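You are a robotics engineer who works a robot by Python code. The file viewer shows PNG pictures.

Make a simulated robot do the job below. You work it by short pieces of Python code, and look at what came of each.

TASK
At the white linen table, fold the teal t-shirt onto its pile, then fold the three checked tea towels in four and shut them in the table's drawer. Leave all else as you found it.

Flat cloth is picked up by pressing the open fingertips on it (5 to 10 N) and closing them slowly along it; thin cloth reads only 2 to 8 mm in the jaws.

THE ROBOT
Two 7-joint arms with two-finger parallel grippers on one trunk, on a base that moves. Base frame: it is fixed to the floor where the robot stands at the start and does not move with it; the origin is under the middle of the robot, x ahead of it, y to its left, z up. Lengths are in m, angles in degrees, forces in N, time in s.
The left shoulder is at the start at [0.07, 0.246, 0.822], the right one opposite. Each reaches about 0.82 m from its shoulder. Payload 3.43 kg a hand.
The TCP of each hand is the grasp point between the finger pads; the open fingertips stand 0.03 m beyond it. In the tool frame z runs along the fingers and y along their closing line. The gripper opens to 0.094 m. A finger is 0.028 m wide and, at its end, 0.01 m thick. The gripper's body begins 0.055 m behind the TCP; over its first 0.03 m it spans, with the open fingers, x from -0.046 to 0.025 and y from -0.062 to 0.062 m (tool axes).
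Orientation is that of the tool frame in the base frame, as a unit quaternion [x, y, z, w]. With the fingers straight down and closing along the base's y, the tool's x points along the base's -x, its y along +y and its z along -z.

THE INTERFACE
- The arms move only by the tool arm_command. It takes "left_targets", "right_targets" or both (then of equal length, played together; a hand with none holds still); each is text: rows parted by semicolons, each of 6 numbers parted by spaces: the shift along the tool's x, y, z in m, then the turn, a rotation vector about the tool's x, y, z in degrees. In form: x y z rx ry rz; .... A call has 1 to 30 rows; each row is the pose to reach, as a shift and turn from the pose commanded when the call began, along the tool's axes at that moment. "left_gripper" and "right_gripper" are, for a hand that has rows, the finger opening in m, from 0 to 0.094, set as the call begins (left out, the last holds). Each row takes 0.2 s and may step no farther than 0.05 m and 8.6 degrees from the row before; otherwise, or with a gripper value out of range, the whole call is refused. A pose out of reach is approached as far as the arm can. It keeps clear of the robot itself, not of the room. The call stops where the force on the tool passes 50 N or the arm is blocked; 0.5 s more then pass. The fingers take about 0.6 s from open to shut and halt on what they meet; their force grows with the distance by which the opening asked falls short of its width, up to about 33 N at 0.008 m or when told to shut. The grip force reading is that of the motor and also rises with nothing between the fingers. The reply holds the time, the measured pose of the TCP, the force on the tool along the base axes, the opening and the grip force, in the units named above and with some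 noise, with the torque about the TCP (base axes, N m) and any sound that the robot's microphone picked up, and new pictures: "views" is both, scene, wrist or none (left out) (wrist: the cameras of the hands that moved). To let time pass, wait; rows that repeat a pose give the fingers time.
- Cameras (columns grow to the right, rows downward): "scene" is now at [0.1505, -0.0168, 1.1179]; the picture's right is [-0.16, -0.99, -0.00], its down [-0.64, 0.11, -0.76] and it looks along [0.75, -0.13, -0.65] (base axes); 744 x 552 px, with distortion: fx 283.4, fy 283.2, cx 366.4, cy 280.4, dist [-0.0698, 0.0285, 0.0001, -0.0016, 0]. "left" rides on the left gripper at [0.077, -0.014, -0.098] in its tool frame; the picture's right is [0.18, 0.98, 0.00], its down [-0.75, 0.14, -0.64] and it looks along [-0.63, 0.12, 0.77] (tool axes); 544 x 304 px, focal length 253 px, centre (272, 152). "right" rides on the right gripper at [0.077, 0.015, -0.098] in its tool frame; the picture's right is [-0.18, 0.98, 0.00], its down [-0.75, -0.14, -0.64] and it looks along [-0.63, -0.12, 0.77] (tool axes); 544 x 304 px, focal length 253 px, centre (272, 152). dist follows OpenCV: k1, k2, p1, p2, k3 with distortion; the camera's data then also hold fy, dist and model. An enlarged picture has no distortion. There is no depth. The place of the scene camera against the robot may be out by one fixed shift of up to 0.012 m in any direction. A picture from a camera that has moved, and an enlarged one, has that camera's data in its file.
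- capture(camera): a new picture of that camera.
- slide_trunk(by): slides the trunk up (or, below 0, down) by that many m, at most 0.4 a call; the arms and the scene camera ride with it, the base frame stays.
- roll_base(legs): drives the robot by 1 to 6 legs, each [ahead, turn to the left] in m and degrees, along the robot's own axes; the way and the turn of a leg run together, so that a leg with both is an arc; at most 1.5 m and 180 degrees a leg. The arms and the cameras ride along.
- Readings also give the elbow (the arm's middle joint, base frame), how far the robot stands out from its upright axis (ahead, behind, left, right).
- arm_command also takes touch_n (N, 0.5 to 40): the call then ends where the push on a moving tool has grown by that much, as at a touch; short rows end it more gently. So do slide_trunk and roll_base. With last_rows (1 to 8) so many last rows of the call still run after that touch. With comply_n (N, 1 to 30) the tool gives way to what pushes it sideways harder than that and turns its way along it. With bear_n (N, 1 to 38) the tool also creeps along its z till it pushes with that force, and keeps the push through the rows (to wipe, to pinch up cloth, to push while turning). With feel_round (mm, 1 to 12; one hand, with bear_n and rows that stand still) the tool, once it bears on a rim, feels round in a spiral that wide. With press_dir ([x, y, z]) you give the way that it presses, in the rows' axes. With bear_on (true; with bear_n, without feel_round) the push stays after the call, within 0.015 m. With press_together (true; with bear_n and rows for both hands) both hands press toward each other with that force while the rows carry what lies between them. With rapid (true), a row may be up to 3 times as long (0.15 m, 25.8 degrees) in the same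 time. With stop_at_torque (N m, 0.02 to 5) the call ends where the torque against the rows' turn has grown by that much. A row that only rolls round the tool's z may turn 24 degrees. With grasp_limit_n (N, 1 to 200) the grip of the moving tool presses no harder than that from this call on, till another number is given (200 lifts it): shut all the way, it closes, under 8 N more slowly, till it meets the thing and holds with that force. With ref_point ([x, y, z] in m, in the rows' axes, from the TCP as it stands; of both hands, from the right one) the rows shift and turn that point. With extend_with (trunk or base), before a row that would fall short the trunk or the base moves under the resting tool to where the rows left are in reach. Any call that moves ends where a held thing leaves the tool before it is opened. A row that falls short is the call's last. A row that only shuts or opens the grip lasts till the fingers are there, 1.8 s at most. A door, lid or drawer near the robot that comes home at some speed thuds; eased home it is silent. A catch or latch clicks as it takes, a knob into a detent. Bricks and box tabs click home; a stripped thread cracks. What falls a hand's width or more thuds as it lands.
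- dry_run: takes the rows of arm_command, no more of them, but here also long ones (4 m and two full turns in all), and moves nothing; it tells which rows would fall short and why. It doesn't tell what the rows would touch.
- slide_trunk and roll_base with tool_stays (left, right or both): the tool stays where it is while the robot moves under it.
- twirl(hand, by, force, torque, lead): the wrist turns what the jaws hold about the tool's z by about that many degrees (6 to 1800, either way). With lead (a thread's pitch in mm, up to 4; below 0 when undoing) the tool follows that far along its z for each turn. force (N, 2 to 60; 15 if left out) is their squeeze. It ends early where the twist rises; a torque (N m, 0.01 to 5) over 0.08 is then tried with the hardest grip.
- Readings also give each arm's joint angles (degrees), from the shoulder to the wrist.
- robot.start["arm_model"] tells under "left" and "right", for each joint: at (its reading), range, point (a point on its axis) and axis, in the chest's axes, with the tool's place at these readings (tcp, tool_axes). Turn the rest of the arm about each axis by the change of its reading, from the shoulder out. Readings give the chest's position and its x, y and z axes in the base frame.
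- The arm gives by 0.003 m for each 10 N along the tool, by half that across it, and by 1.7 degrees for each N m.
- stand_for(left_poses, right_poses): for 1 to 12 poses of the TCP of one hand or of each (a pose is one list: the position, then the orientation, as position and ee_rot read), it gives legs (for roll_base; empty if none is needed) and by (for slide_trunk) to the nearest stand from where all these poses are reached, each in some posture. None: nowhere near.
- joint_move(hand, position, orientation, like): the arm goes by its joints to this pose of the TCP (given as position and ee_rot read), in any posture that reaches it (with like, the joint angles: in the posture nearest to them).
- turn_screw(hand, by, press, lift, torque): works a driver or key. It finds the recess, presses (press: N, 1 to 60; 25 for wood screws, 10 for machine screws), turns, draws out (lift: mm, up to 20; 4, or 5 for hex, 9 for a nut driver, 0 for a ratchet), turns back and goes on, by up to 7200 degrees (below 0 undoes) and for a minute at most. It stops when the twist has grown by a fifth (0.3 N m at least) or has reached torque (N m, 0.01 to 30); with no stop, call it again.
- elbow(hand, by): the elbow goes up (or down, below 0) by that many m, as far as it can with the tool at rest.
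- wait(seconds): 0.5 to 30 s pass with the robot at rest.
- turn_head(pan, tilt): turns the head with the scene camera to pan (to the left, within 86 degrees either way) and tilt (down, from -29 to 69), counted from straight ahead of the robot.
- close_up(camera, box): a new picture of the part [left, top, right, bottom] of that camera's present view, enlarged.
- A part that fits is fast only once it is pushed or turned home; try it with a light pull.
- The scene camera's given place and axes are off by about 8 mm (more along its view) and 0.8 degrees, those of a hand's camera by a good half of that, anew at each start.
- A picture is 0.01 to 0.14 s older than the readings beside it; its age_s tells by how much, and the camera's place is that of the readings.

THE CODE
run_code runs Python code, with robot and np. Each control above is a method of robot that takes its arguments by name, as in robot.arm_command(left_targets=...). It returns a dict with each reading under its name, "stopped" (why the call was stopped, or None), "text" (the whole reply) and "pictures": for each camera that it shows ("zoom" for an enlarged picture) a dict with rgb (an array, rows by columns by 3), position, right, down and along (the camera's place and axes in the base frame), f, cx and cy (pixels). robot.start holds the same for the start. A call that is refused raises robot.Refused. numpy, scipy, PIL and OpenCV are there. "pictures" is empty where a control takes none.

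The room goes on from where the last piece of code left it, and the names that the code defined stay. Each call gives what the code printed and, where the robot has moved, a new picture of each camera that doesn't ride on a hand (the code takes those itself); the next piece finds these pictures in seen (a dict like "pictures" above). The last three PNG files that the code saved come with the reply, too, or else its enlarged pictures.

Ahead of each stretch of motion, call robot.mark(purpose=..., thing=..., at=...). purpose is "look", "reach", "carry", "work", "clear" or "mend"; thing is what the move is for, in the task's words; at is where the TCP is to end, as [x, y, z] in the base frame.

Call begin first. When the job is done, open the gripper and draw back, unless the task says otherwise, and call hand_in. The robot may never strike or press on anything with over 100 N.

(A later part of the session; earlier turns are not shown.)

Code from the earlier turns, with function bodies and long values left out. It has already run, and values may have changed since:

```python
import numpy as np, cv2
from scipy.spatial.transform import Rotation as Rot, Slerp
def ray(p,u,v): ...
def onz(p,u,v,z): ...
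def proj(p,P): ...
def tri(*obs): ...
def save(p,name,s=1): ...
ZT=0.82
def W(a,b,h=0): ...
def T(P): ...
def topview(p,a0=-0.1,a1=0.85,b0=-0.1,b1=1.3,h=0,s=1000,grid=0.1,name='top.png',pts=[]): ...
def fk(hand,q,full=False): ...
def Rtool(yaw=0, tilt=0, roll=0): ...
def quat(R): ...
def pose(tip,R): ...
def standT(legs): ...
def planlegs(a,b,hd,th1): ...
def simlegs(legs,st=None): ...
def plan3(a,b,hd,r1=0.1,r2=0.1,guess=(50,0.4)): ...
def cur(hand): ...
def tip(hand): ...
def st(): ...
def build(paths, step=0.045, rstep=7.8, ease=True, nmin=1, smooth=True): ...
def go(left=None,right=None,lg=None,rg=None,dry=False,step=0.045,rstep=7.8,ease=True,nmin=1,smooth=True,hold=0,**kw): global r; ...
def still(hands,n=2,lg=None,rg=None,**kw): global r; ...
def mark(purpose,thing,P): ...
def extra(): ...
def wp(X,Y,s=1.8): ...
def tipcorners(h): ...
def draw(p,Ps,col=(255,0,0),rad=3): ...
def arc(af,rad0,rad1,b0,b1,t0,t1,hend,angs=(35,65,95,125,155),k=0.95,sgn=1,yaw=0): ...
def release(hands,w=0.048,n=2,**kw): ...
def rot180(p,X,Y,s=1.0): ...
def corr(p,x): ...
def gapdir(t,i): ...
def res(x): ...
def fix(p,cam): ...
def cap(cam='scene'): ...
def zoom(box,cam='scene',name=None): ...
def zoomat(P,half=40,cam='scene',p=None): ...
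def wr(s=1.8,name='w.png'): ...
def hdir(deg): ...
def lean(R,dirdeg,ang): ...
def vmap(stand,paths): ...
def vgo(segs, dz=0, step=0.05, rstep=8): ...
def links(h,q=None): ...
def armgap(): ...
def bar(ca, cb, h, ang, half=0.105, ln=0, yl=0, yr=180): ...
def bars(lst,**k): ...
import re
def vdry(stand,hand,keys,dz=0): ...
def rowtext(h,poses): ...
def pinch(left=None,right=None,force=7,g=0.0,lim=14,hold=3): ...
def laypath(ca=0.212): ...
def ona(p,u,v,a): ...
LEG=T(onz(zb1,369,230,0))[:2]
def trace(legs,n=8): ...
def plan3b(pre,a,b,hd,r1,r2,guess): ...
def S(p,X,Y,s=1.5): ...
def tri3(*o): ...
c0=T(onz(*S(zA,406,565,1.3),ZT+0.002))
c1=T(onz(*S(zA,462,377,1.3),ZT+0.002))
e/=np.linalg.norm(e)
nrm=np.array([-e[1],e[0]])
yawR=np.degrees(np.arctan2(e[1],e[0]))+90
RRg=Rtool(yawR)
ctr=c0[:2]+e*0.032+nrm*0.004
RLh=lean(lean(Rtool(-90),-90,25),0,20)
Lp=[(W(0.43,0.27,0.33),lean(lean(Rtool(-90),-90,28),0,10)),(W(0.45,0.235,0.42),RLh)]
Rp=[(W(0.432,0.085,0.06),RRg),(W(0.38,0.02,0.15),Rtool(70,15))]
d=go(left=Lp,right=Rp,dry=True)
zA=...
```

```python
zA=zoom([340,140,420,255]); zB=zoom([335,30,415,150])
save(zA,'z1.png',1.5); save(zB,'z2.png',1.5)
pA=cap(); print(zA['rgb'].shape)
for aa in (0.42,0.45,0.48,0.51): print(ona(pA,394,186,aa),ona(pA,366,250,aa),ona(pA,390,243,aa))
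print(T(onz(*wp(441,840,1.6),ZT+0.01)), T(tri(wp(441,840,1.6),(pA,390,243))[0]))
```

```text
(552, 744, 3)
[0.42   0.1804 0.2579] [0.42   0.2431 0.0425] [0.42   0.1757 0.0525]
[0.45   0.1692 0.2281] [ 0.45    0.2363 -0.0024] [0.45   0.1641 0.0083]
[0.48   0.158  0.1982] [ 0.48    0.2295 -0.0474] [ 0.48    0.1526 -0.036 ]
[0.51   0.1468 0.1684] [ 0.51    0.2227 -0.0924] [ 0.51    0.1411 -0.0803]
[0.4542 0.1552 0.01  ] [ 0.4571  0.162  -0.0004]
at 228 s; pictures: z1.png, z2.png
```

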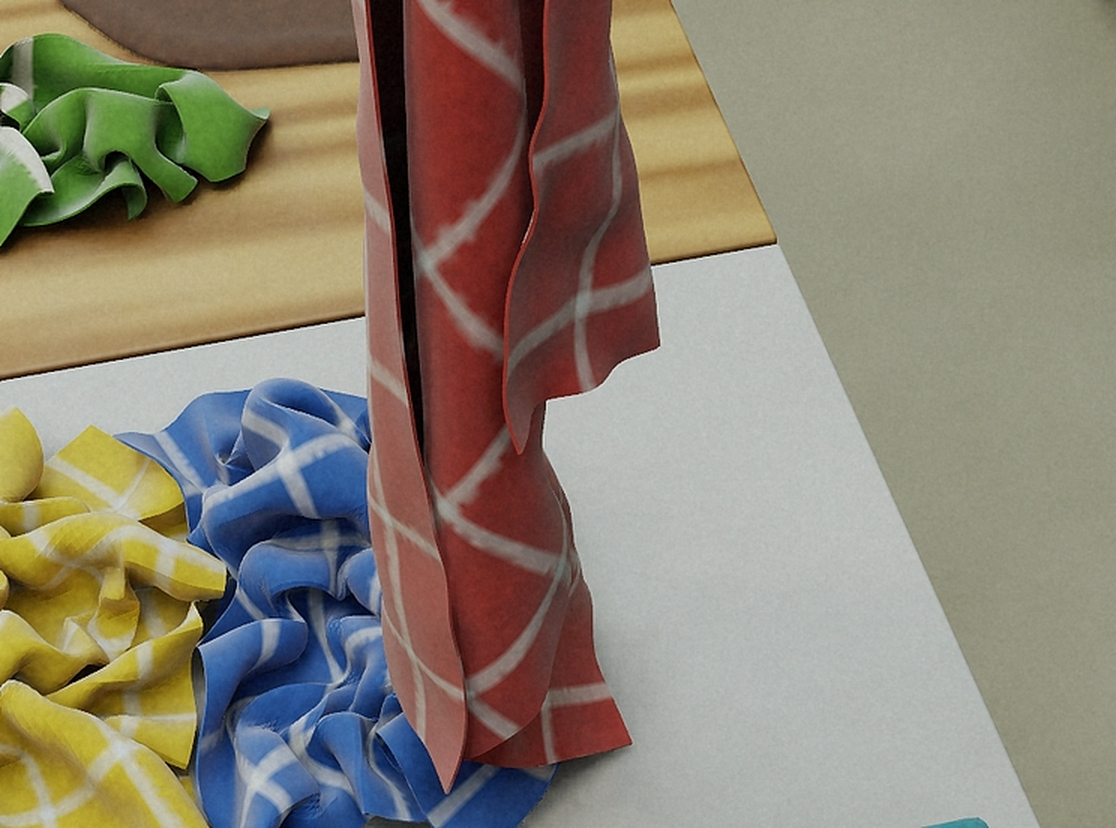

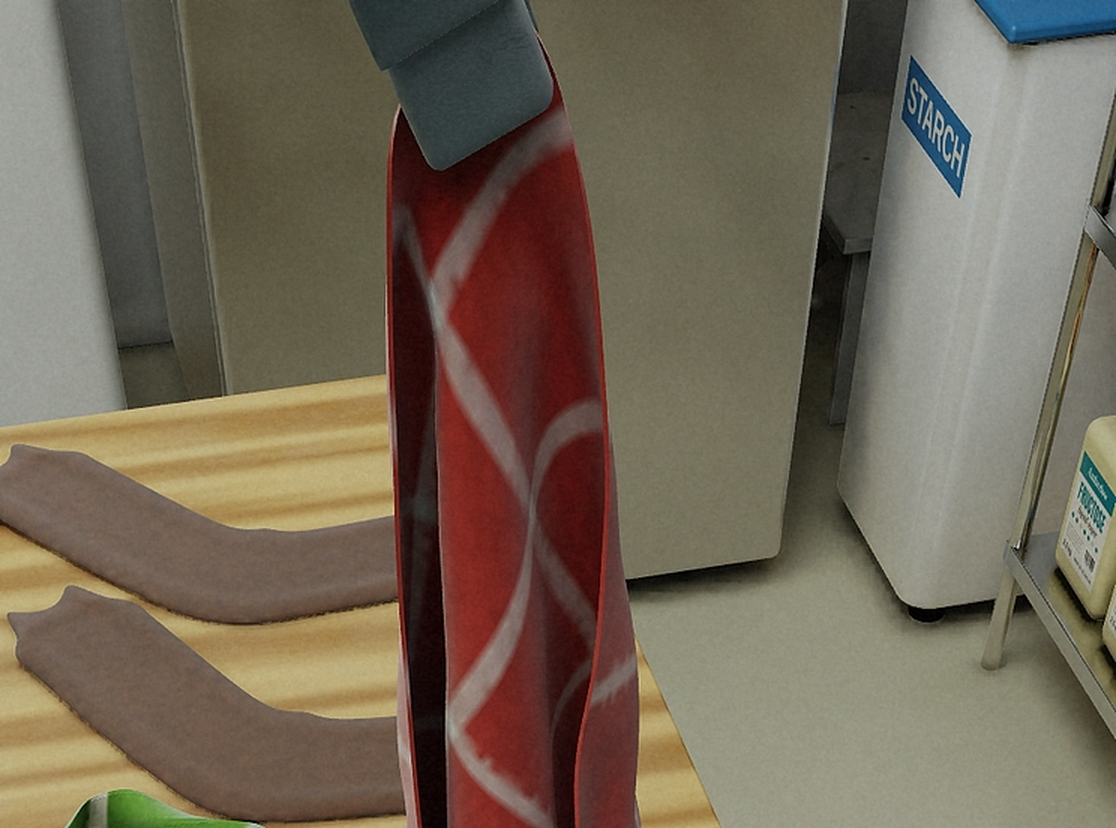

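```python
for aa in (0.40,0.42,0.44): print(ona(*S(zA,520,453),aa),ona(*S(zA,447,795),aa),ona(*S(zA,660,345),aa+0.04))
RRa=Rtool(0,78)
Rp=[(W(0.34,0.11,0.245),Rtool(35,50)),(W(0.345,0.205,0.245),RRa)]
d=go(right=Rp,dry=True)
if 'every row' in d['text']:
    mark("reach","red checked tea towel",W(0.40,0.21,0.23))
    go(right=Rp,rg=0.03)
    st(); print('gap',armgap()); wr(1.8); zA=zoom([340,140,420,255]); save(zA,'z1.png',1.5)
```

```text
[0.4    0.2266 0.2419] [0.4    0.2513 0.072 ] [0.44   0.1711 0.2341]
[0.42   0.2211 0.2202] [0.42   0.2469 0.042 ] [0.46   0.1636 0.214 ]
[0.44   0.2155 0.1985] [0.44   0.2426 0.012 ] [0.48  0.156 0.194]
14 rows: every row is in reach
left tip [0.4515 0.2337 0.5039] zdir [ 0.31 -0.42 -0.85] w 0.0021 gf 13.6 F [1.0, 1.0, 0.1] q [123.3, 21.2, 85.5, 72.3, -43.0, -90.2, -0.1] elb [0.24 0.61 0.58]
right tip [0.3439 0.2046 0.2458] zdir [ 0.98  0.   -0.21] w 0.0296 gf 0.0 F [0.6, -1.2, 0.4] q [130.3, -0.2, 30.6, 133.4, -17.8, 96.7, -52.1] elb [0.11 0.07 0.6 ]
t 231.9 stopped None base [ -0.1349   0.369  -13.6454] chest z 1.2518
gap 0.23690219515662314
at 233 s; pictures: scene, w.png, z1.png
```

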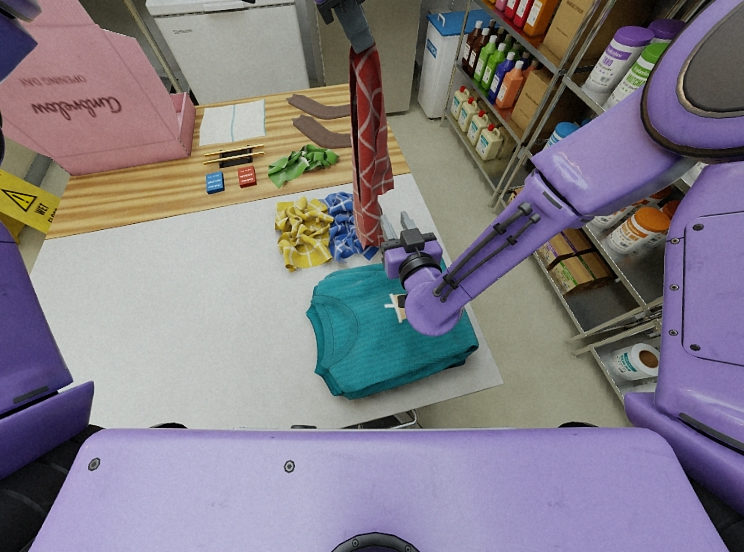

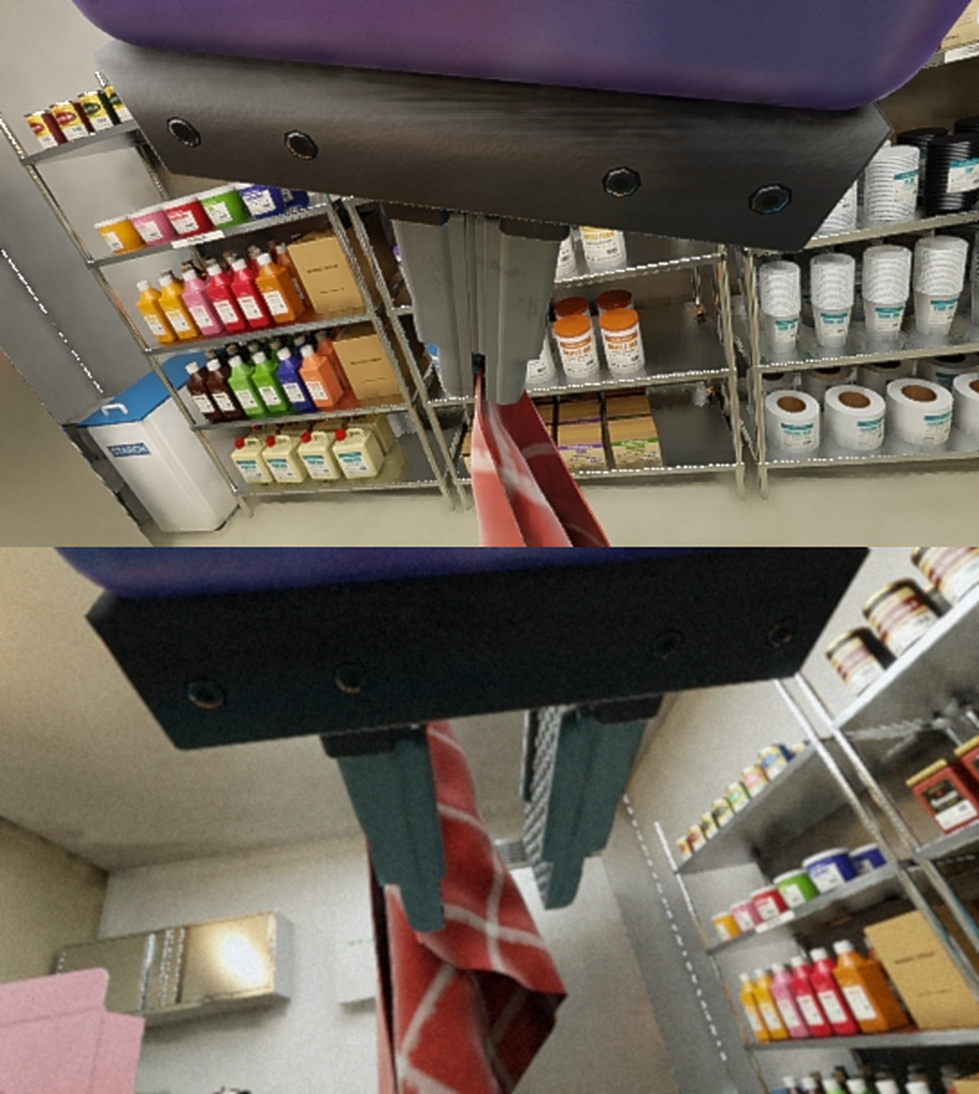

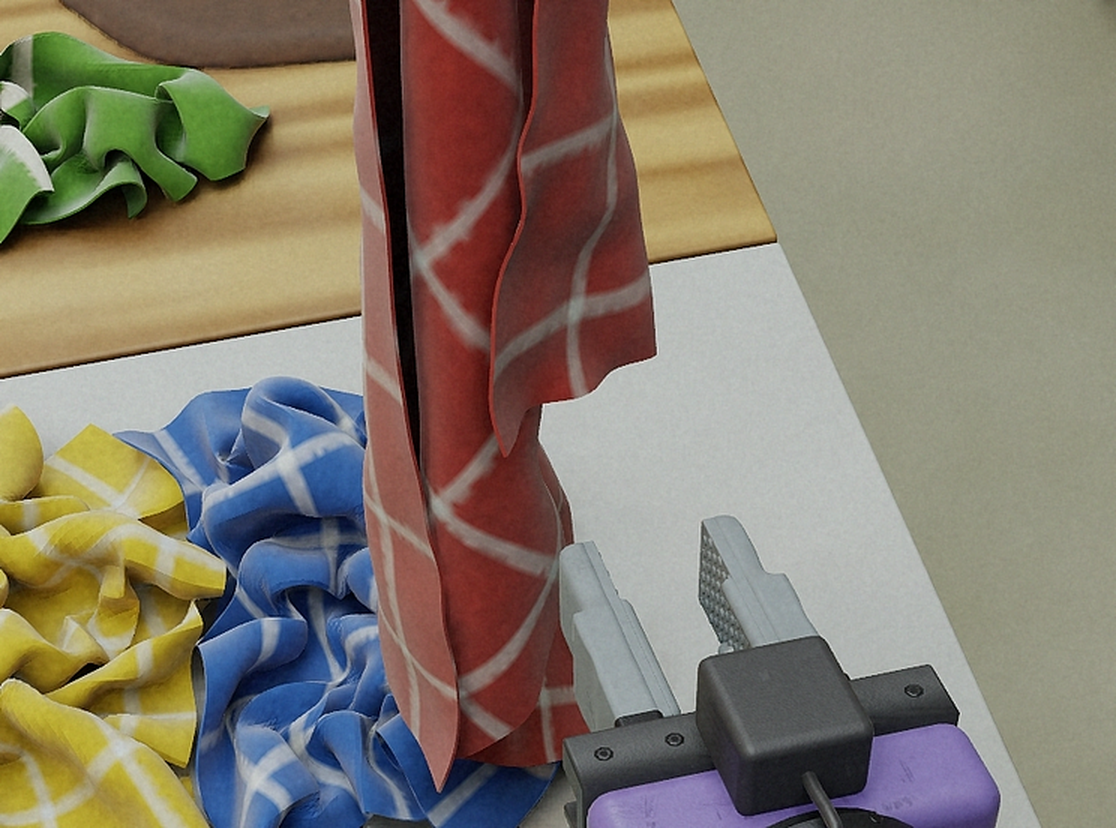

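```python
tri3(wp(493,932),S(zA,577,311)); tri3(wp(565,995),S(zA,655,353)); tri3(wp(500,971),S(zA,581,396)); tri3(wp(415,930),S(zA,506,456))
zB=zoom([200,20,360,130],'right'); save(zB['rgb'][::-1,::-1],'z2.png',2)
o,dd=ray(*S(zA,506,456)); print([(T(o+t*dd),np.array([543.5,303.5])-proj(zB,o+t*dd)[0]) for t in (0.56,0.58,0.60,0.62)])
```

```text
[0.4408 0.1984 0.2523] [0.0002 0.0002]
[0.4537 0.1667 0.2164] [0.0007 0.0007]
[0.428  0.1997 0.2303] [0.0001 0.0001]
[0.3934 0.2337 0.2477] [0.001 0.001]
[(array([0.3656, 0.2402, 0.2782]), array([133.5937, -33.5221])), (array([0.3789, 0.2366, 0.2637]), array([159.8283,  34.9678])), (array([0.3922, 0.233 , 0.2493]), array([184.5207,  99.4314])), (array([0.4056, 0.2294, 0.2348]), array([207.8029, 160.2136]))]
at 233 s; pictures: z2.png
```

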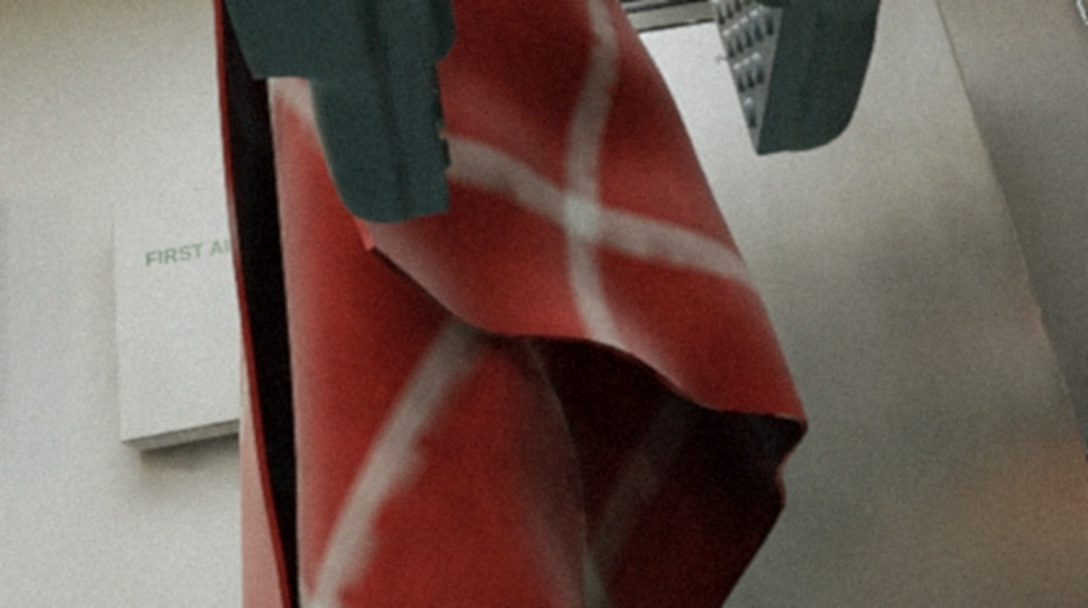

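```python
c=tri3(rot180(zB,369,249,2),S(zA,506,456))
RRa=Rtool(-22,80); zd_=RRa[:,2]
G=W(c[0]+0.023,c[1]-0.0125,c[2]+0.009)
Rp=[(G-0.045*zd_,RRa),(G,RRa)]
d=go(right=Rp,dry=True)
if 'every row' in d['text']:
    go(right=Rp,rg=0.034,step=0.025)
    st(); wr(1.8); zA=zoomat(G,35); save(zA,'z1.png',1.3)
```

```text
[0.3969 0.233  0.244 ] [0.0012 0.0012]
5 rows: every row is in reach
left tip [0.4517 0.2342 0.504 ] zdir [ 0.31 -0.42 -0.85] w 0.0021 gf 13.6 F [1.0, 1.1, -0.1] q [123.3, 21.2, 85.5, 72.3, -43.0, -90.2, -0.1] elb [0.24 0.61 0.58]
right tip [0.4201 0.2207 0.2529] zdir [ 0.91 -0.37 -0.17] w 0.0336 gf 0.1 F [0.5, -0.6, 0.2] q [121.5, -9.6, 40.6, 107.8, 7.5, 101.8, -66.0] elb [0.14 0.12 0.56]
t 234.3 stopped None base [ -0.1349   0.369  -13.6454] chest z 1.2518
at 235 s; pictures: scene, w.png, z1.png
```

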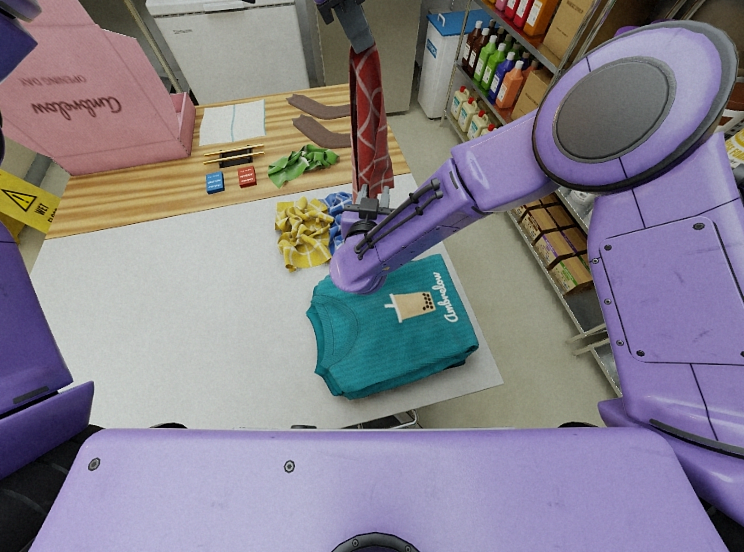

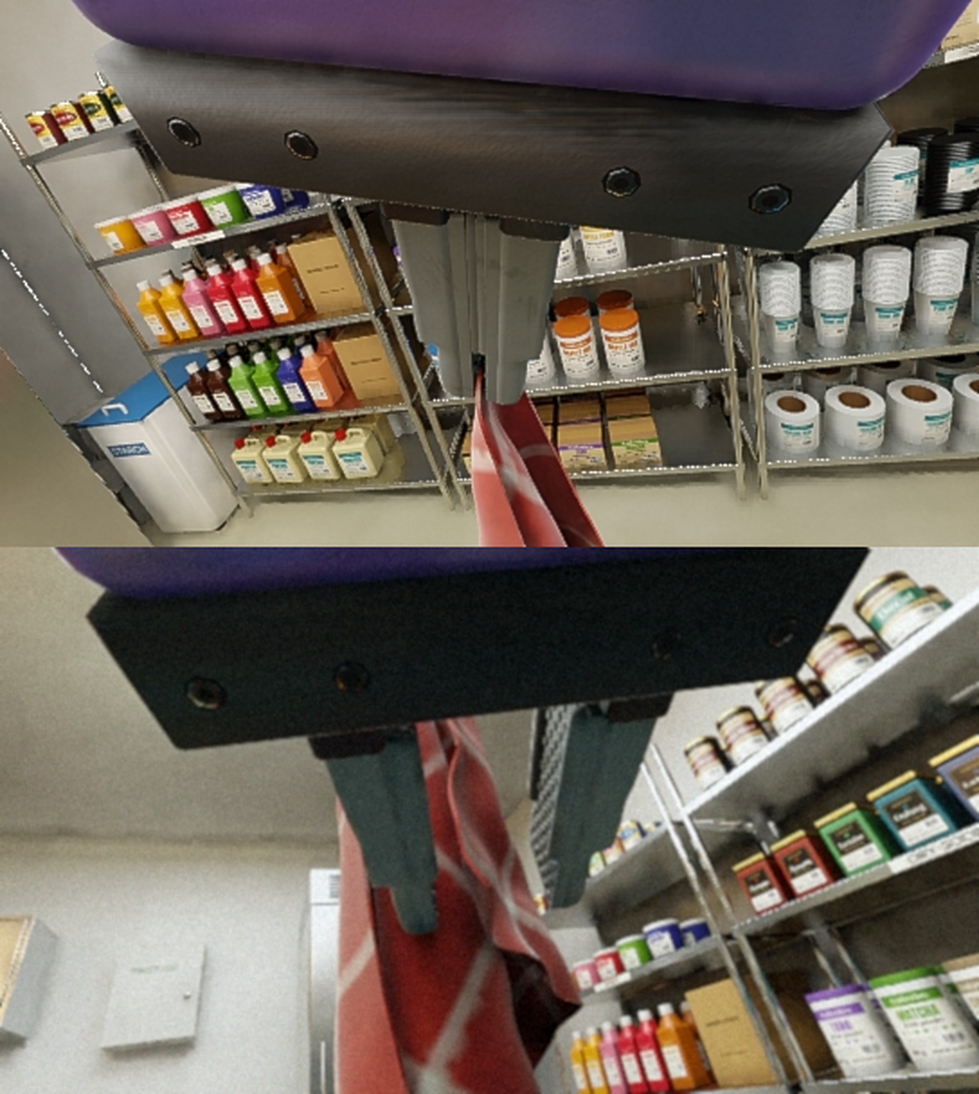

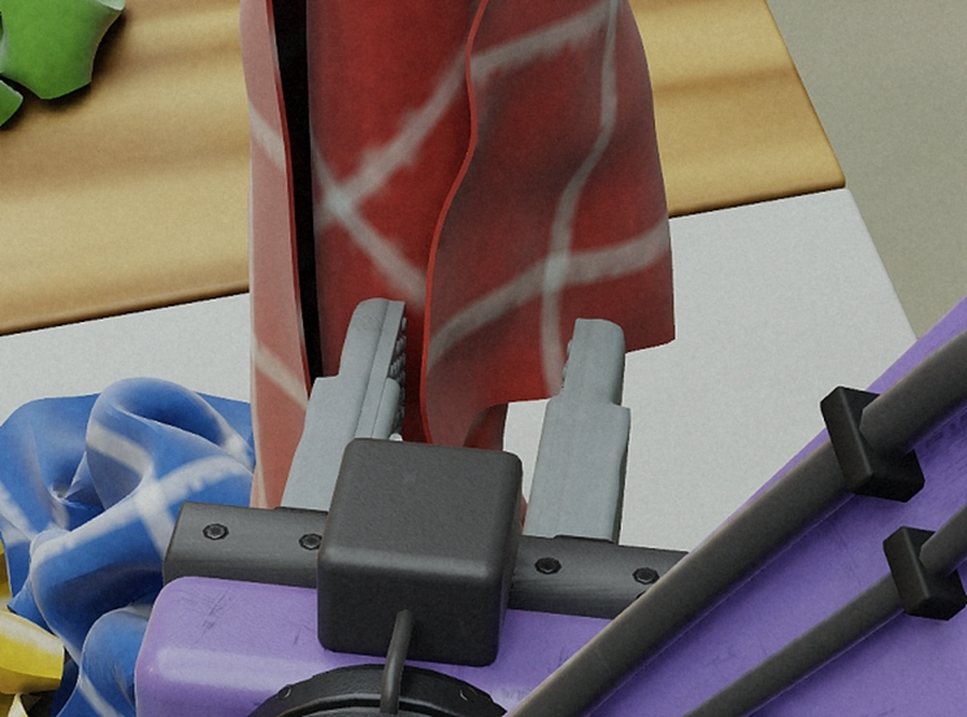

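```python
still(['right'],n=2,rg=0,grasp_limit_n=14)
st(); zB=zoomat(tip('right'),60,'right'); save(zB['rgb'][::-1,::-1],'z2.png',1.6); zA=zoomat(G,35); save(zA,'z1.png',1.3)
```

```text
left tip [0.4517 0.2342 0.5039] zdir [ 0.31 -0.42 -0.85] w 0.0021 gf 13.0 F [0.9, 1.0, -0.3] q [123.3, 21.2, 85.5, 72.3, -43.0, -90.2, -0.1] elb [0.24 0.61 0.58]
right tip [0.4206 0.2208 0.2527] zdir [ 0.91 -0.37 -0.18] w 0.0021 gf 13.8 F [0.8, -0.3, -0.3] q [121.5, -9.5, 40.6, 107.8, 7.5, 101.6, -66.0] elb [0.14 0.12 0.56]
t 237.8 stopped None base [ -0.1349   0.369  -13.6454] chest z 1.2518
at 238 s; pictures: scene, z2.png, z1.png
```

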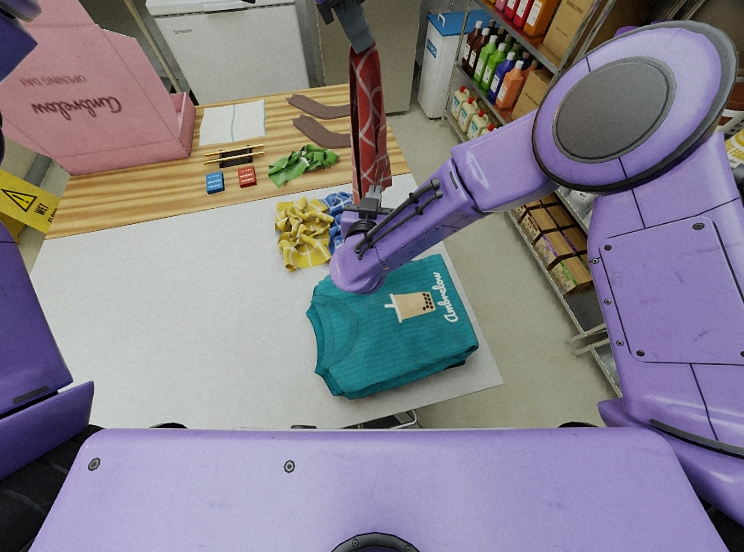

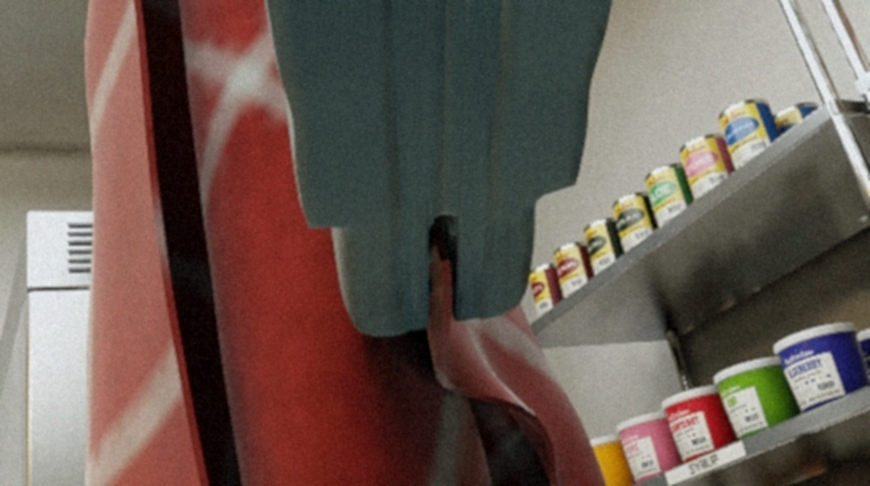

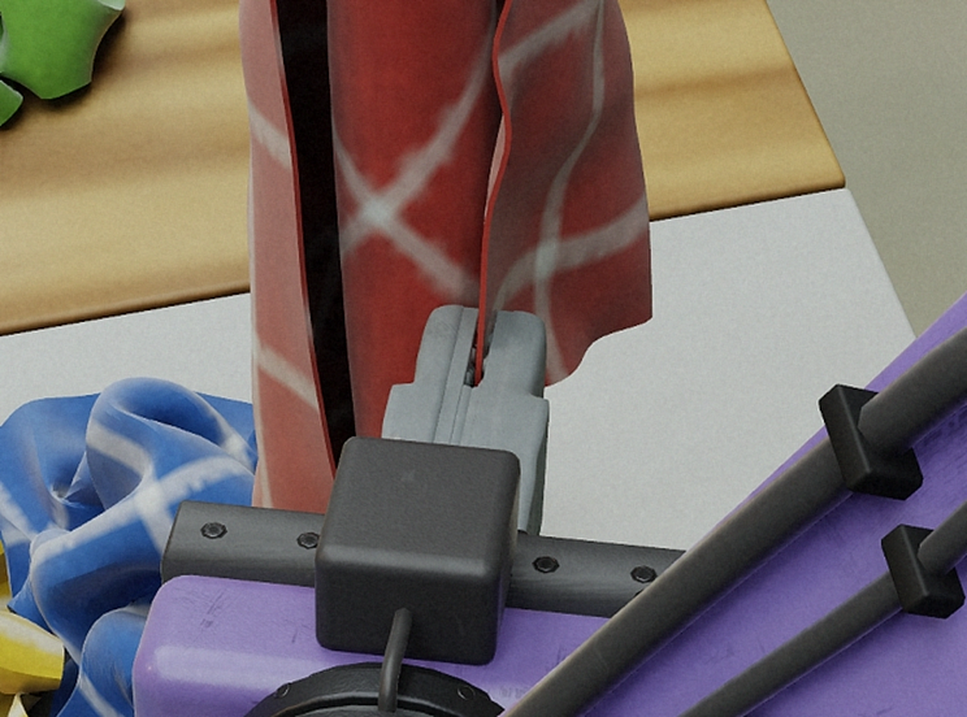

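```python
def RB(x,y,h):
    a0,b0,h0=simlegs([]); return W(a0,b0,h)+x*hdir(h0)+y*hdir(h0+90)
def tw(x,y,h,half,ln,inL=25,inR=10,hd=None):
    # towel held before the robot; ln: fingers lean ahead; inL/inR: fingers lean inward
    h0=simlegs([])[2]
    RLx=lean(lean(Rtool(h0-90),h0-90,inL),h0,ln); RRx=lean(lean(Rtool(h0+90),h0+90,inR),h0,ln)
    return (RB(x,y+half,h),RLx),(RB(x,y-half,h),RRx)
mark("carry","red checked tea towel",RB(0.54,0.125,0.56))
Lf,Rf=tw(0.54,0,0.53,0.126,20)
Lp=[(W(0.445,0.295,0.52),Lf[1]),Lf]
Rp=[(W(0.40,0.15,0.335),Slerp([0,1],Rot.from_matrix([cur('right')[1],Rf[1]]))(0.45).as_matrix()),Rf]
d=go(left=Lp,right=Rp,dry=True)
if 'every row' in d['text']:
    go(left=Lp,right=Rp,step=0.035)
    st(); print('gap',armgap()); zA=zoom([230,0,510,290]); save(zA,'z1.png',1.5)
```

```text
15 rows: right hand would fall short: row 10, 11, 12, 13, 14, 15 (row 10: joint 7 at its end (1 is at the shoulder); short by 0.015 m and 4.0 degrees; another posture of the arm reaches the last pose; with extend_with the robot looks for a place from which the rows are in reach)
at 238 s; pictures: scene
```

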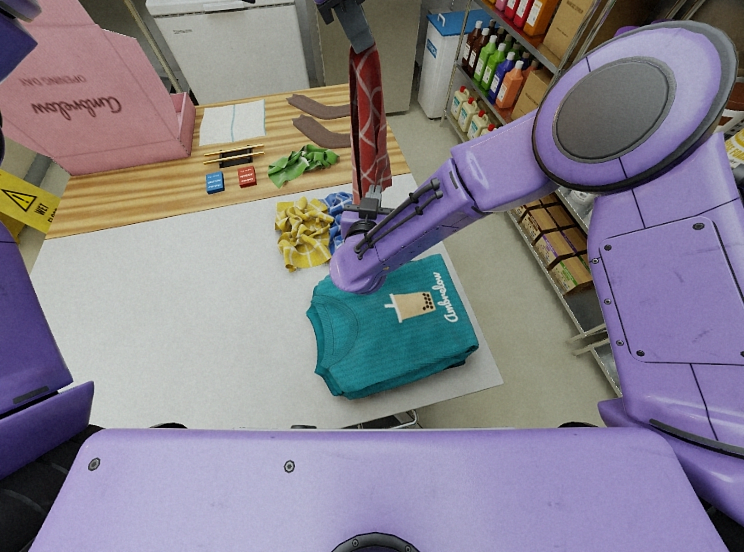

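```python
for y1,t1,h1 in [(0,45,0.30),(-15,45,0.30),(10,50,0.33),(-10,30,0.33),(0,40,0.38),(20,60,0.40),(-20,55,0.36)]:
    Rp=[(W(0.41,0.16,h1),Rtool(y1,t1)),Rf]
    print(y1,t1,h1,end=' '); d=go(left=Lp,right=Rp,dry=True)
```

```text
0 45 0.3 17 rows: right hand would fall short: row 11, 12, 13, 14, 15, 16, 17 (row 11: joint 7 at its end (1 is at the shoulder); short by 0.021 m and 7.0 degrees; another posture of the arm reaches the last pose; with extend_with the robot looks for a place from which the rows are in reach)
-15 45 0.3 18 rows: right hand would fall short: row 12, 13, 14, 15, 16, 17, 18 (row 12: joint 7 at its end (1 is at the shoulder); short by 0.02 m and 8.0 degrees; another posture of the arm reaches the last pose; with extend_with the robot looks for a place from which the rows are in reach)
10 50 0.33 16 rows: every row is in reach
-10 30 0.33 19 rows: right hand would fall short: row 12, 13, 14, 15, 16, 17, 18, 19 (row 12: joint 7 at its end (1 is at the shoulder); short by 0.018 m and 8.0 degrees; another posture of the arm reaches the last pose; with extend_with the robot looks for a place from which the rows are in reach)
0 40 0.38 17 rows: right hand would fall short: row 10, 11, 12, 13, 14, 15, 16, 17 (row 10: joint 7 at its end (1 is at the shoulder); short by 0.015 m and 6.0 degrees; another posture of the arm reaches the last pose; with extend_with the robot looks for a place from which the rows are in reach)
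20 60 0.4 16 rows: every row is in reach
-20 55 0.36 17 rows: right hand would fall short: row 10, 11, 12, 13, 14, 15, 16, 17 (row 10: joint 7 at its end (1 is at the shoulder); short by 0.007 m and 3.0 degrees; another posture of the arm reaches the last pose; with extend_with the robot looks for a place from which the rows are in reach)
at 238 s; pictures: scene
```

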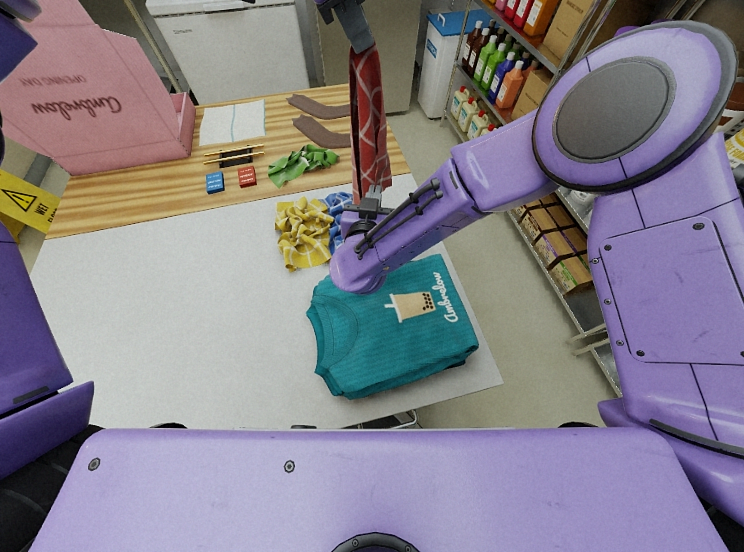

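```python
Rp=[(W(0.41,0.155,0.37),Rtool(22,60)),Rf]
d=go(left=Lp,right=Rp,dry=True)
if 'every row' in d['text']:
    go(left=Lp,right=Rp,step=0.035)
    st(); print('gap',armgap()); zA=zoom([230,0,510,290]); save(zA,'z1.png',1.5)
```

```text
16 rows: every row is in reach
left tip [0.4189 0.3644 0.5301] zdir [ 0.2  -0.48 -0.85] w 0.0021 gf 13.5 F [0.9, 1.3, 0.2] q [124.7, 44.4, 91.0, 87.7, -31.0, -100.9, -13.2] elb [0.22 0.72 0.56]
right tip [0.3588 0.1194 0.5299] zdir [ 0.37  0.09 -0.92] w 0.0021 gf 13.6 F [0.2, -0.4, 0.1] q [169.2, 9.4, 23.3, 84.5, 11.8, -79.1, -47.9] elb [-0.05  0.06  0.71]
t 242.3 stopped None base [ -0.1349   0.369  -13.6454] chest z 1.2523
gap 0.1809209966679554
at 243 s; pictures: scene, z1.png
```

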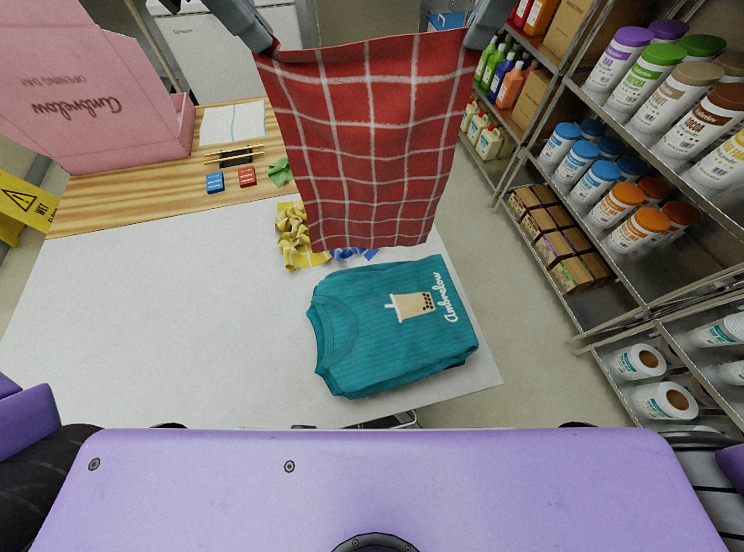

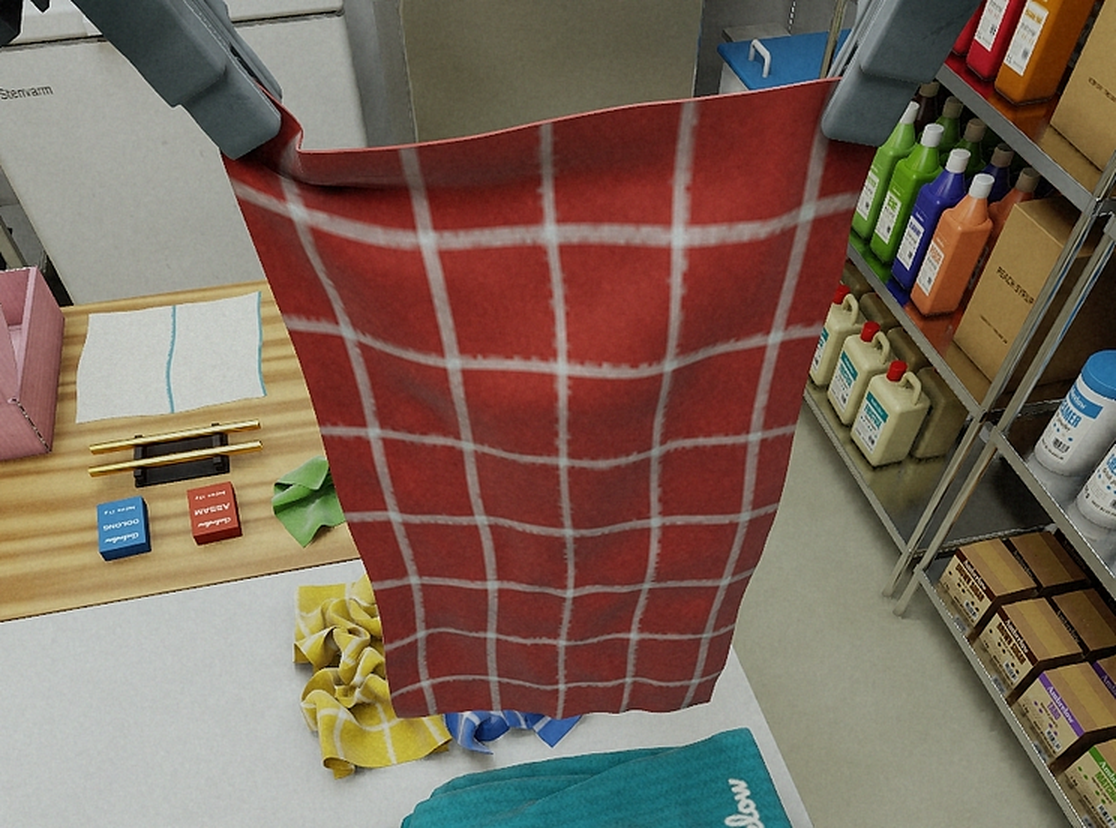

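```python
def onplane(p,u,v,P0,nrm):
    o,d=ray(p,u,v); return o+d*((P0-o)@nrm)/(d@nrm)
nn=hdir(simlegs([])[2]); P0=(tip('left')+tip('right'))/2
cs=[onplane(*S(zA,*uv),P0,nn) for uv in [(393,716),(708,708),(870,143),(836,80),(546,122),(562,712),(548,236),(562,370),(565,465),(568,533),(570,590),(563,641),(561,685),(428,240),(678,236),(805,212)]]
for c_ in cs: print(T(c_),round((c_-P0)@hdir(simlegs([])[2]+90),3))
def tb(ca,cb,h,ang,ln,half=0.128,inL=25,inR=10):
    # ang: table direction from the centre to the LEFT hand; ln: fingers lean toward (ang-90)
    d=hdir(ang); C=W(ca,cb,h)
    return (C+half*d,lean(lean(Rtool(ang-180),ang-180,inL),ang-90,ln)),(C-half*d,lean(lean(Rtool(ang),ang,inR),ang-90,ln))
def tbs(lst,**k):
    o=[tb(*v,**k) for v in lst]; return [x[0] for x in o],[x[1] for x in o]
CA=0.12;B0=0.84
zl=[(0.16,0.80,0.50,45,15),(CA,B0+0.04,0.44,0,8),(CA,B0+0.01,0.39,0,10),(CA,B0-0.13,0.30,0,15),(CA,B0-0.27,0.19,0,25),(CA,B0-0.17,0.18,0,35),(CA,B0-0.06,0.10,0,44),(CA,B0-0.02,0.02,0,48)]
a1,b1=tbs(zl)
for Sx,dz in [((-0.30,0.82,-12),0),((-0.30,0.82,-12),-0.07),((-0.31,0.85,-15),-0.07),((-0.29,0.85,-10),-0.07),((-0.32,0.80,-8),-0.07)]:
    print(Sx,dz); vgo([(Sx,a1,b1)],dz)
```

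```text
[0.4239 0.3863 0.0892] 0.149
[0.3554 0.104  0.0997] -0.142
[0.3565 0.1086 0.5224] -0.137
[0.3616 0.1296 0.5437] -0.116
[0.3896 0.2449 0.5309] 0.003
[0.3869 0.2337 0.0944] -0.008
[0.3894 0.2443 0.4875] 0.002
[0.3877 0.2371 0.4215] -0.005
[0.3871 0.2347 0.3605] -0.007
[0.3864 0.232  0.3065] -0.01
[0.3859 0.2296 0.2521] -0.013
[0.3869 0.234  0.1943] -0.008
[0.3872 0.235  0.1355] -0.007
[0.4029 0.2998 0.4863] 0.06
[0.3749 0.1844 0.487 ] -0.059
[0.3614 0.1287 0.4965] -0.117
(-0.3, 0.82, -12) 0
left hand would fall short: row 5, 6 (row 5: the arm is stretched; short by 0.066 m and 4.0 degrees; another posture of the arm reaches the last pose; with extend_with the robot looks for a place from which the rows are in reach)
right hand would fall short: row 7, 8 (row 7: the arm would meet the robot's body; short by 0.032 m and 2.0 degrees; no clear posture reaches the last pose from here; it does with the base -0.1 m ahead and 0.0 to the left and the trunk moved by -0.15; it does with the tool turned by [15.0, -2.0, 2.0] degrees about the base axes; with extend_with the robot looks for a place from which the rows are in reach)
(-0.3, 0.82, -12) -0.07
left hand would fall short: row 2, 5 (row 2: joint 6 at its end (1 is at the shoulder); short by 0.004 m and 3.0 degrees; another posture of the arm reaches the last pose; with extend_with the robot looks for a place from which the rows are in reach)
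right hand would fall short: row 7, 8 (row 7: the arm would meet the robot's body; short by 0.047 m and 3.0 degrees; no clear posture reaches the last pose from here; it does with the tool turned by [12.0, 5.0, -7.0] degrees about the base axes; with extend_with the robot looks for a place from which the rows are in reach)
(-0.31, 0.85, -15) -0.07
left hand would fall short: row 2, 5, 6 (row 2: joint 6 at its end (1 is at the shoulder); short by 0.004 m and 3.0 degrees; another posture of the arm reaches the last pose; with extend_with the robot looks for a place from which the rows are in reach)
right hand would fall short: row 7, 8 (row 7: the arm would meet the robot's body; short by 0.023 m and 2.0 degrees; no clear posture reaches the last pose from here; it does with the base -0.1 m ahead and 0.0 to the left and the trunk moved by -0.15; it does with the tool turned by [12.0, 6.0, -7.0] degrees about the base axes; with extend_with the robot looks for a place from which the rows are in reach)
(-0.29, 0.85, -10) -0.07
left hand would fall short: row 2, 5, 6 (row 2: joint 6 at its end (1 is at the shoulder); short by 0.005 m and 4.0 degrees; another posture of the arm reaches the last pose; with extend_with the robot looks for a place from which the rows are in reach)
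right hand would fall short: row 5, 6 (row 5: joint 4 at its end (1 is at the shoulder); short by 0.065 m and 4.0 degrees; another posture of the arm reaches the last pose; with extend_with the robot looks for a place from which the rows are in reach)
(-0.32, 0.8, -8) -0.07
left hand would fall short: row 2, 3, 4, 5, 6 (row 2: joint 6 at its end (1 is at the shoulder); short by 0.03 m and 22.0 degrees; another posture of the arm reaches the last pose; with extend_with the robot looks for a place from which the rows are in reach)
right hand would fall short: row 7, 8 (row 7: the arm would meet the robot's body; short by 0.042 m and 3.0 degrees; no clear posture reaches the last pose from here; it does with the tool turned by [13.0, 4.0, -7.0] degrees about the base axes; with extend_with the robot looks for a place from which the rows are in reach)
at 243 s; pictures: scene
```

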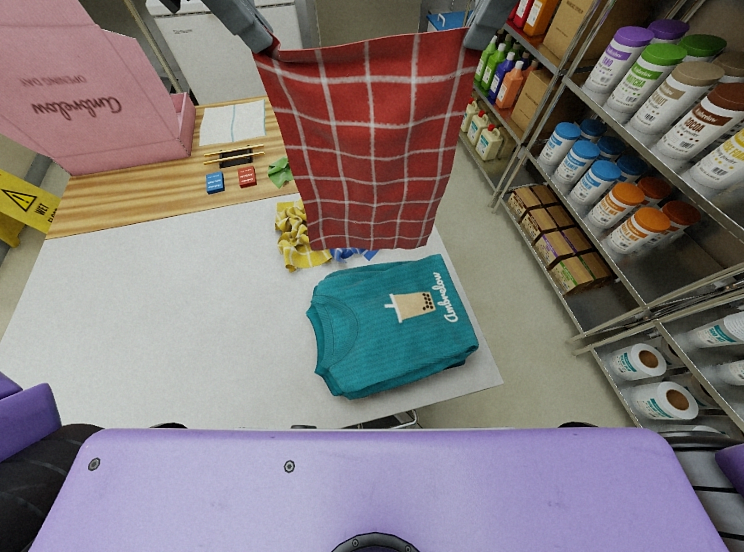

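```python
def vok(segs,dz=0):
    L=[];Rr=[]
    for s,l_,r_ in segs:
        if l_ is not None: L+=[(P-[0,0,dz],R) for P,R in vmap(s,l_)]
        if r_ is not None: Rr+=[(P-[0,0,dz],R) for P,R in vmap(s,r_)]
    a={}
    if L: a['left_targets']=rowtext('left',[(P-0.03*R[:,2],R) for P,R in L])
    if Rr: a['right_targets']=rowtext('right',[(P-0.03*R[:,2],R) for P,R in Rr])
    t=robot.dry_run(**a)['text']
    if 'every row' in t: return 'OK'
    return ' | '.join(m[0][0]+' '+m[1]+' '+m[2][:22]+' '+m[3] for m in re.findall(r'(left|right) hand would fall short: row ([\d, ]+) \(row \d+: ([^;]*); short by ([\d.]+)',t))
CA=0.125;B0=0.86
zl=[(0.16,0.80,0.50,40,20),(CA,B0+0.03,0.45,0,18),(CA,B0+0.01,0.41,0,18),(CA,B0-0.13,0.32,0,24),(CA,B0-0.27,0.20,0,33),(CA,B0-0.17,0.19,0,38),(CA,B0-0.06,0.10,0,44),(CA,B0-0.02,0.02,0,48)]
a1,b1=tbs(zl,inL=5,inR=-3)
for hd,bs in [(-15,(0.82,0.88)),(-25,(0.88,0.94,1.0)),(-35,(0.94,1.0,1.05))]:
    for aa in (-0.29,-0.33):
        for bb in bs:
            print(hd,aa,bb,vok([((aa,bb,hd),a1,b1)],-0.04))
```

```text
-15 -0.29 0.82 r 2, 3, 7, 8 the arm would meet the 0.031
-15 -0.29 0.88 r 7, 8 the arm would meet the 0.021
-15 -0.33 0.82 r 2, 3, 7, 8 the arm would meet the 0.065
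-15 -0.33 0.88 r 7, 8 the arm would meet the 0.012
-25 -0.29 0.88 r 2, 7, 8 the arm would meet the 0.008
-25 -0.29 0.94 r 8 the arm would meet the 0.091
-25 -0.29 1.0 OK
-25 -0.33 0.88 r 2, 3, 7, 8 the arm would meet the 0.061
-25 -0.33 0.94 r 8 the arm would meet the 0.092
-25 -0.33 1.0 l 5 the arm is stretched 0.052
-35 -0.29 0.94 r 7, 8 the arm would meet the 0.06
-35 -0.29 1.0 r 8 the arm would meet the 0.053
-35 -0.29 1.05 OK
-35 -0.33 0.94 r 2, 3, 7, 8 the arm would meet the 0.055
-35 -0.33 1.0 r 8 the arm would meet the 0.026
-35 -0.33 1.05 l 5 the arm is stretched 0.033
at 243 s; pictures: scene
```

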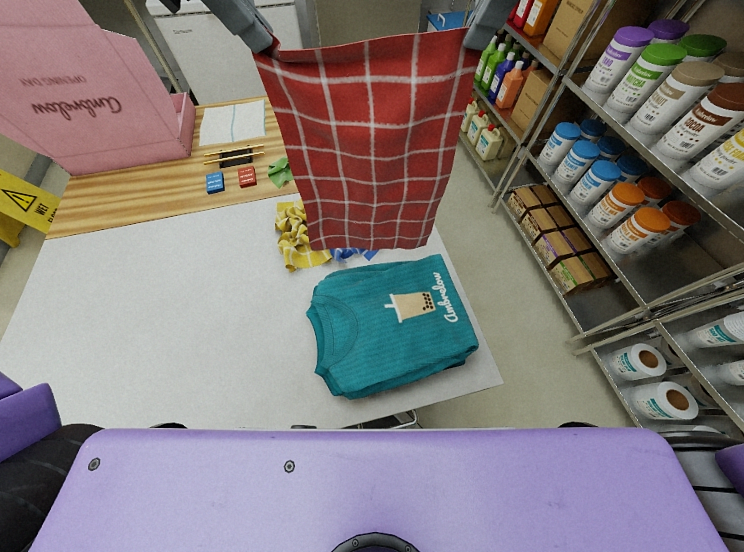

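```python
legs=plan3b([[-0.06,0.0]],-0.295,0.965,-24,-0.05,-0.05,(-70,-0.5)); tr_=trace(legs); LEG2=np.array([0.031,1.16])
print(legs,tr_[-1],np.linalg.norm(tr_[:,:2]-LEG,axis=1).min(),np.linalg.norm(tr_[:,:2]-LEG2,axis=1).min(), tr_[::4])
mark("carry","red checked tea towel",W(0.25,0.86,0.48))
r=robot.roll_base(legs=legs); st(); extra()
```

```text
[[-0.06, 0.0], [-0.06318241324740964, -72.40171237056069], [-0.4956774026704089, 0.0], [-0.05414631357436406, 62.04710488005959]] [ -0.295   0.965 -24.   ] 0.36285525653432715 0.37175221420875737 [[ -0.1422   0.3707 -13.6454]
 [ -0.1713   0.3778 -13.6454]
 [ -0.2007   0.3856 -22.6956]
 [ -0.2242   0.4059 -58.8965]
 [ -0.2356   0.4901 -86.0471]
 [ -0.2526   0.7373 -86.0471]
 [ -0.2664   0.9295 -78.2912]
 [ -0.2786   0.9533 -47.2677]]
left tip [0.2445 0.8591 0.5316] zdir [ 0.11 -0.51 -0.85] w 0.0021 gf 13.0 F [1.5, 1.4, -0.2] q [126.2, 45.9, 91.0, 90.5, -30.6, -100.9, -11.8] elb [0.1  1.26 0.56]
right tip [0.1412 0.6291 0.5298] zdir [ 0.38  0.02 -0.93] w 0.0021 gf 13.1 F [0.1, -1.0, -0.4] q [171.8, 10.1, 23.4, 87.2, 11.6, -78.6, -47.5] elb [-0.29  0.65  0.71]
t 253.6 stopped None base [ -0.3006   0.9614 -24.1454] chest z 1.2541
at 254 s; pictures: scene
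```

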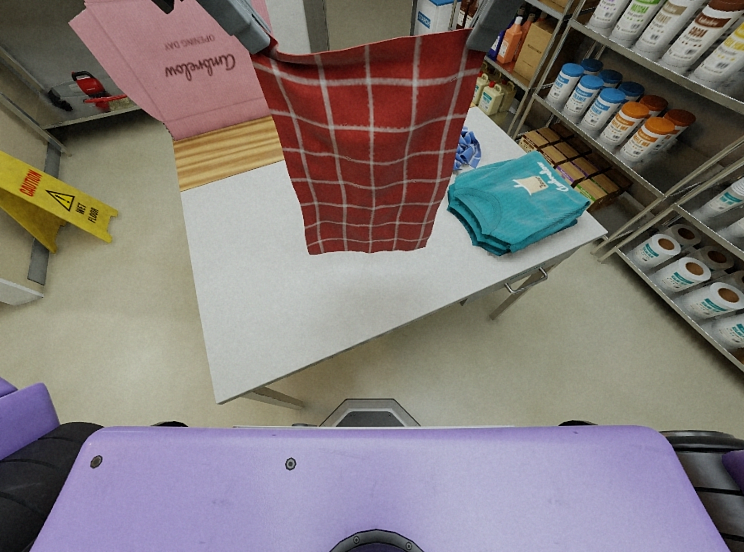

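```python
p=cap(); print('edge',[T(onz(p,u,v,ZT))[:2] for u,v in [(217,404),(606,233)]])
r=robot.slide_trunk(by=-0.04)
def tbs(lst,**k):
    o=[tb(*v[:5],**{**k,**({'inL':v[5]} if len(v)>5 else {})}) for v in lst]; return [x[0] for x in o],[x[1] for x in o]
CA=0.123;B0=0.83
z1_=[(0.16,0.80,0.49,35,20,15),(CA,B0+0.035,0.46,0,18,8),(CA,B0+0.015,0.425,0,18,6),(CA,B0-0.12,0.335,0,24,5),(CA,B0-0.255,0.225,0,33,5)]
z2_=[(CA,B0-0.17,0.195,0,38,12),(CA,B0-0.06,0.10,0,44,22),(CA,B0-0.02,0.02,0,48,25)]
a1,b1=tbs(z1_,inR=-3); a2,b2=tbs(z2_,inR=0)
print(vok([(tuple(simlegs([])),a1+a2,b1+b2)]))
d=go(left=a1,right=b1,dry=True)
```

```text
edge [array([0.0133, 1.2047]), array([0.009 , 0.0206])]
OK
19 rows: every row is in reach
at 257 s; pictures: scene
```

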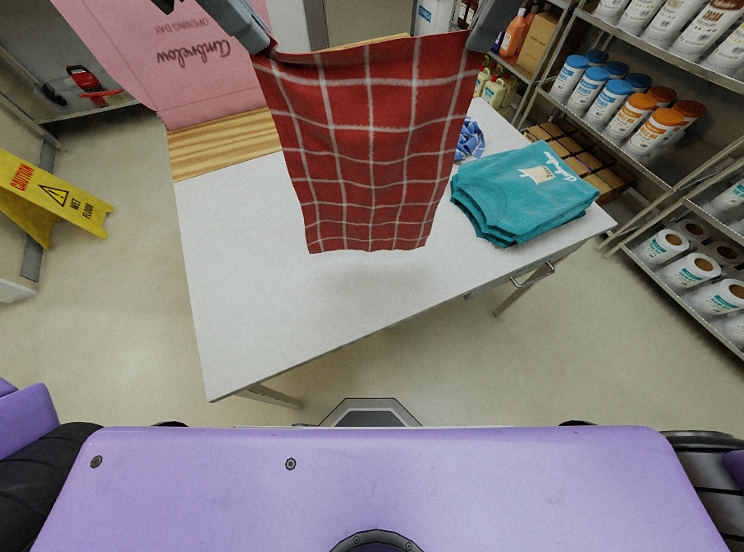

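```python
mark("work","red checked tea towel",a2[-1][0]+[0,0,0.02])
go(left=a1[:2],right=b1[:2],step=0.035,rstep=6.5)
save(cap(),'z2.png')
go(left=a1[2:],right=b1[2:],step=0.035)
st(); print('gap',armgap()); z=zoomat(W(0.12,0.72,0.03),110); save(z,'z1.png'); topview(z,a0=-0.1,a1=0.4,b0=0.45,b1=1.0,s=1600,h=0.002,grid=0.05)
```

```text
left tip [0.2515 0.5749 0.2244] zdir [-0.09 -0.54 -0.84] w 0.0021 gf 13.1 F [-0.2, 1.8, 0.8] q [88.4, -4.6, 99.9, 39.2, -58.2, -79.1, -95.2] elb [0.1  1.   0.39]
right tip [-0.0047  0.574   0.2251] zdir [-0.05 -0.54 -0.84] w 0.0021 gf 13.7 F [0.8, 0.5, -0.3] q [139.6, 33.5, 45.2, 127.4, -49.5, -104.1, 85.5] elb [-0.23  0.51  0.57]
t 265.8 stopped None base [ -0.3005   0.9614 -24.0454] chest z 1.2136
gap 0.13946824915371836
at 266 s; pictures: scene, z2.png, z1.png, top.png
```

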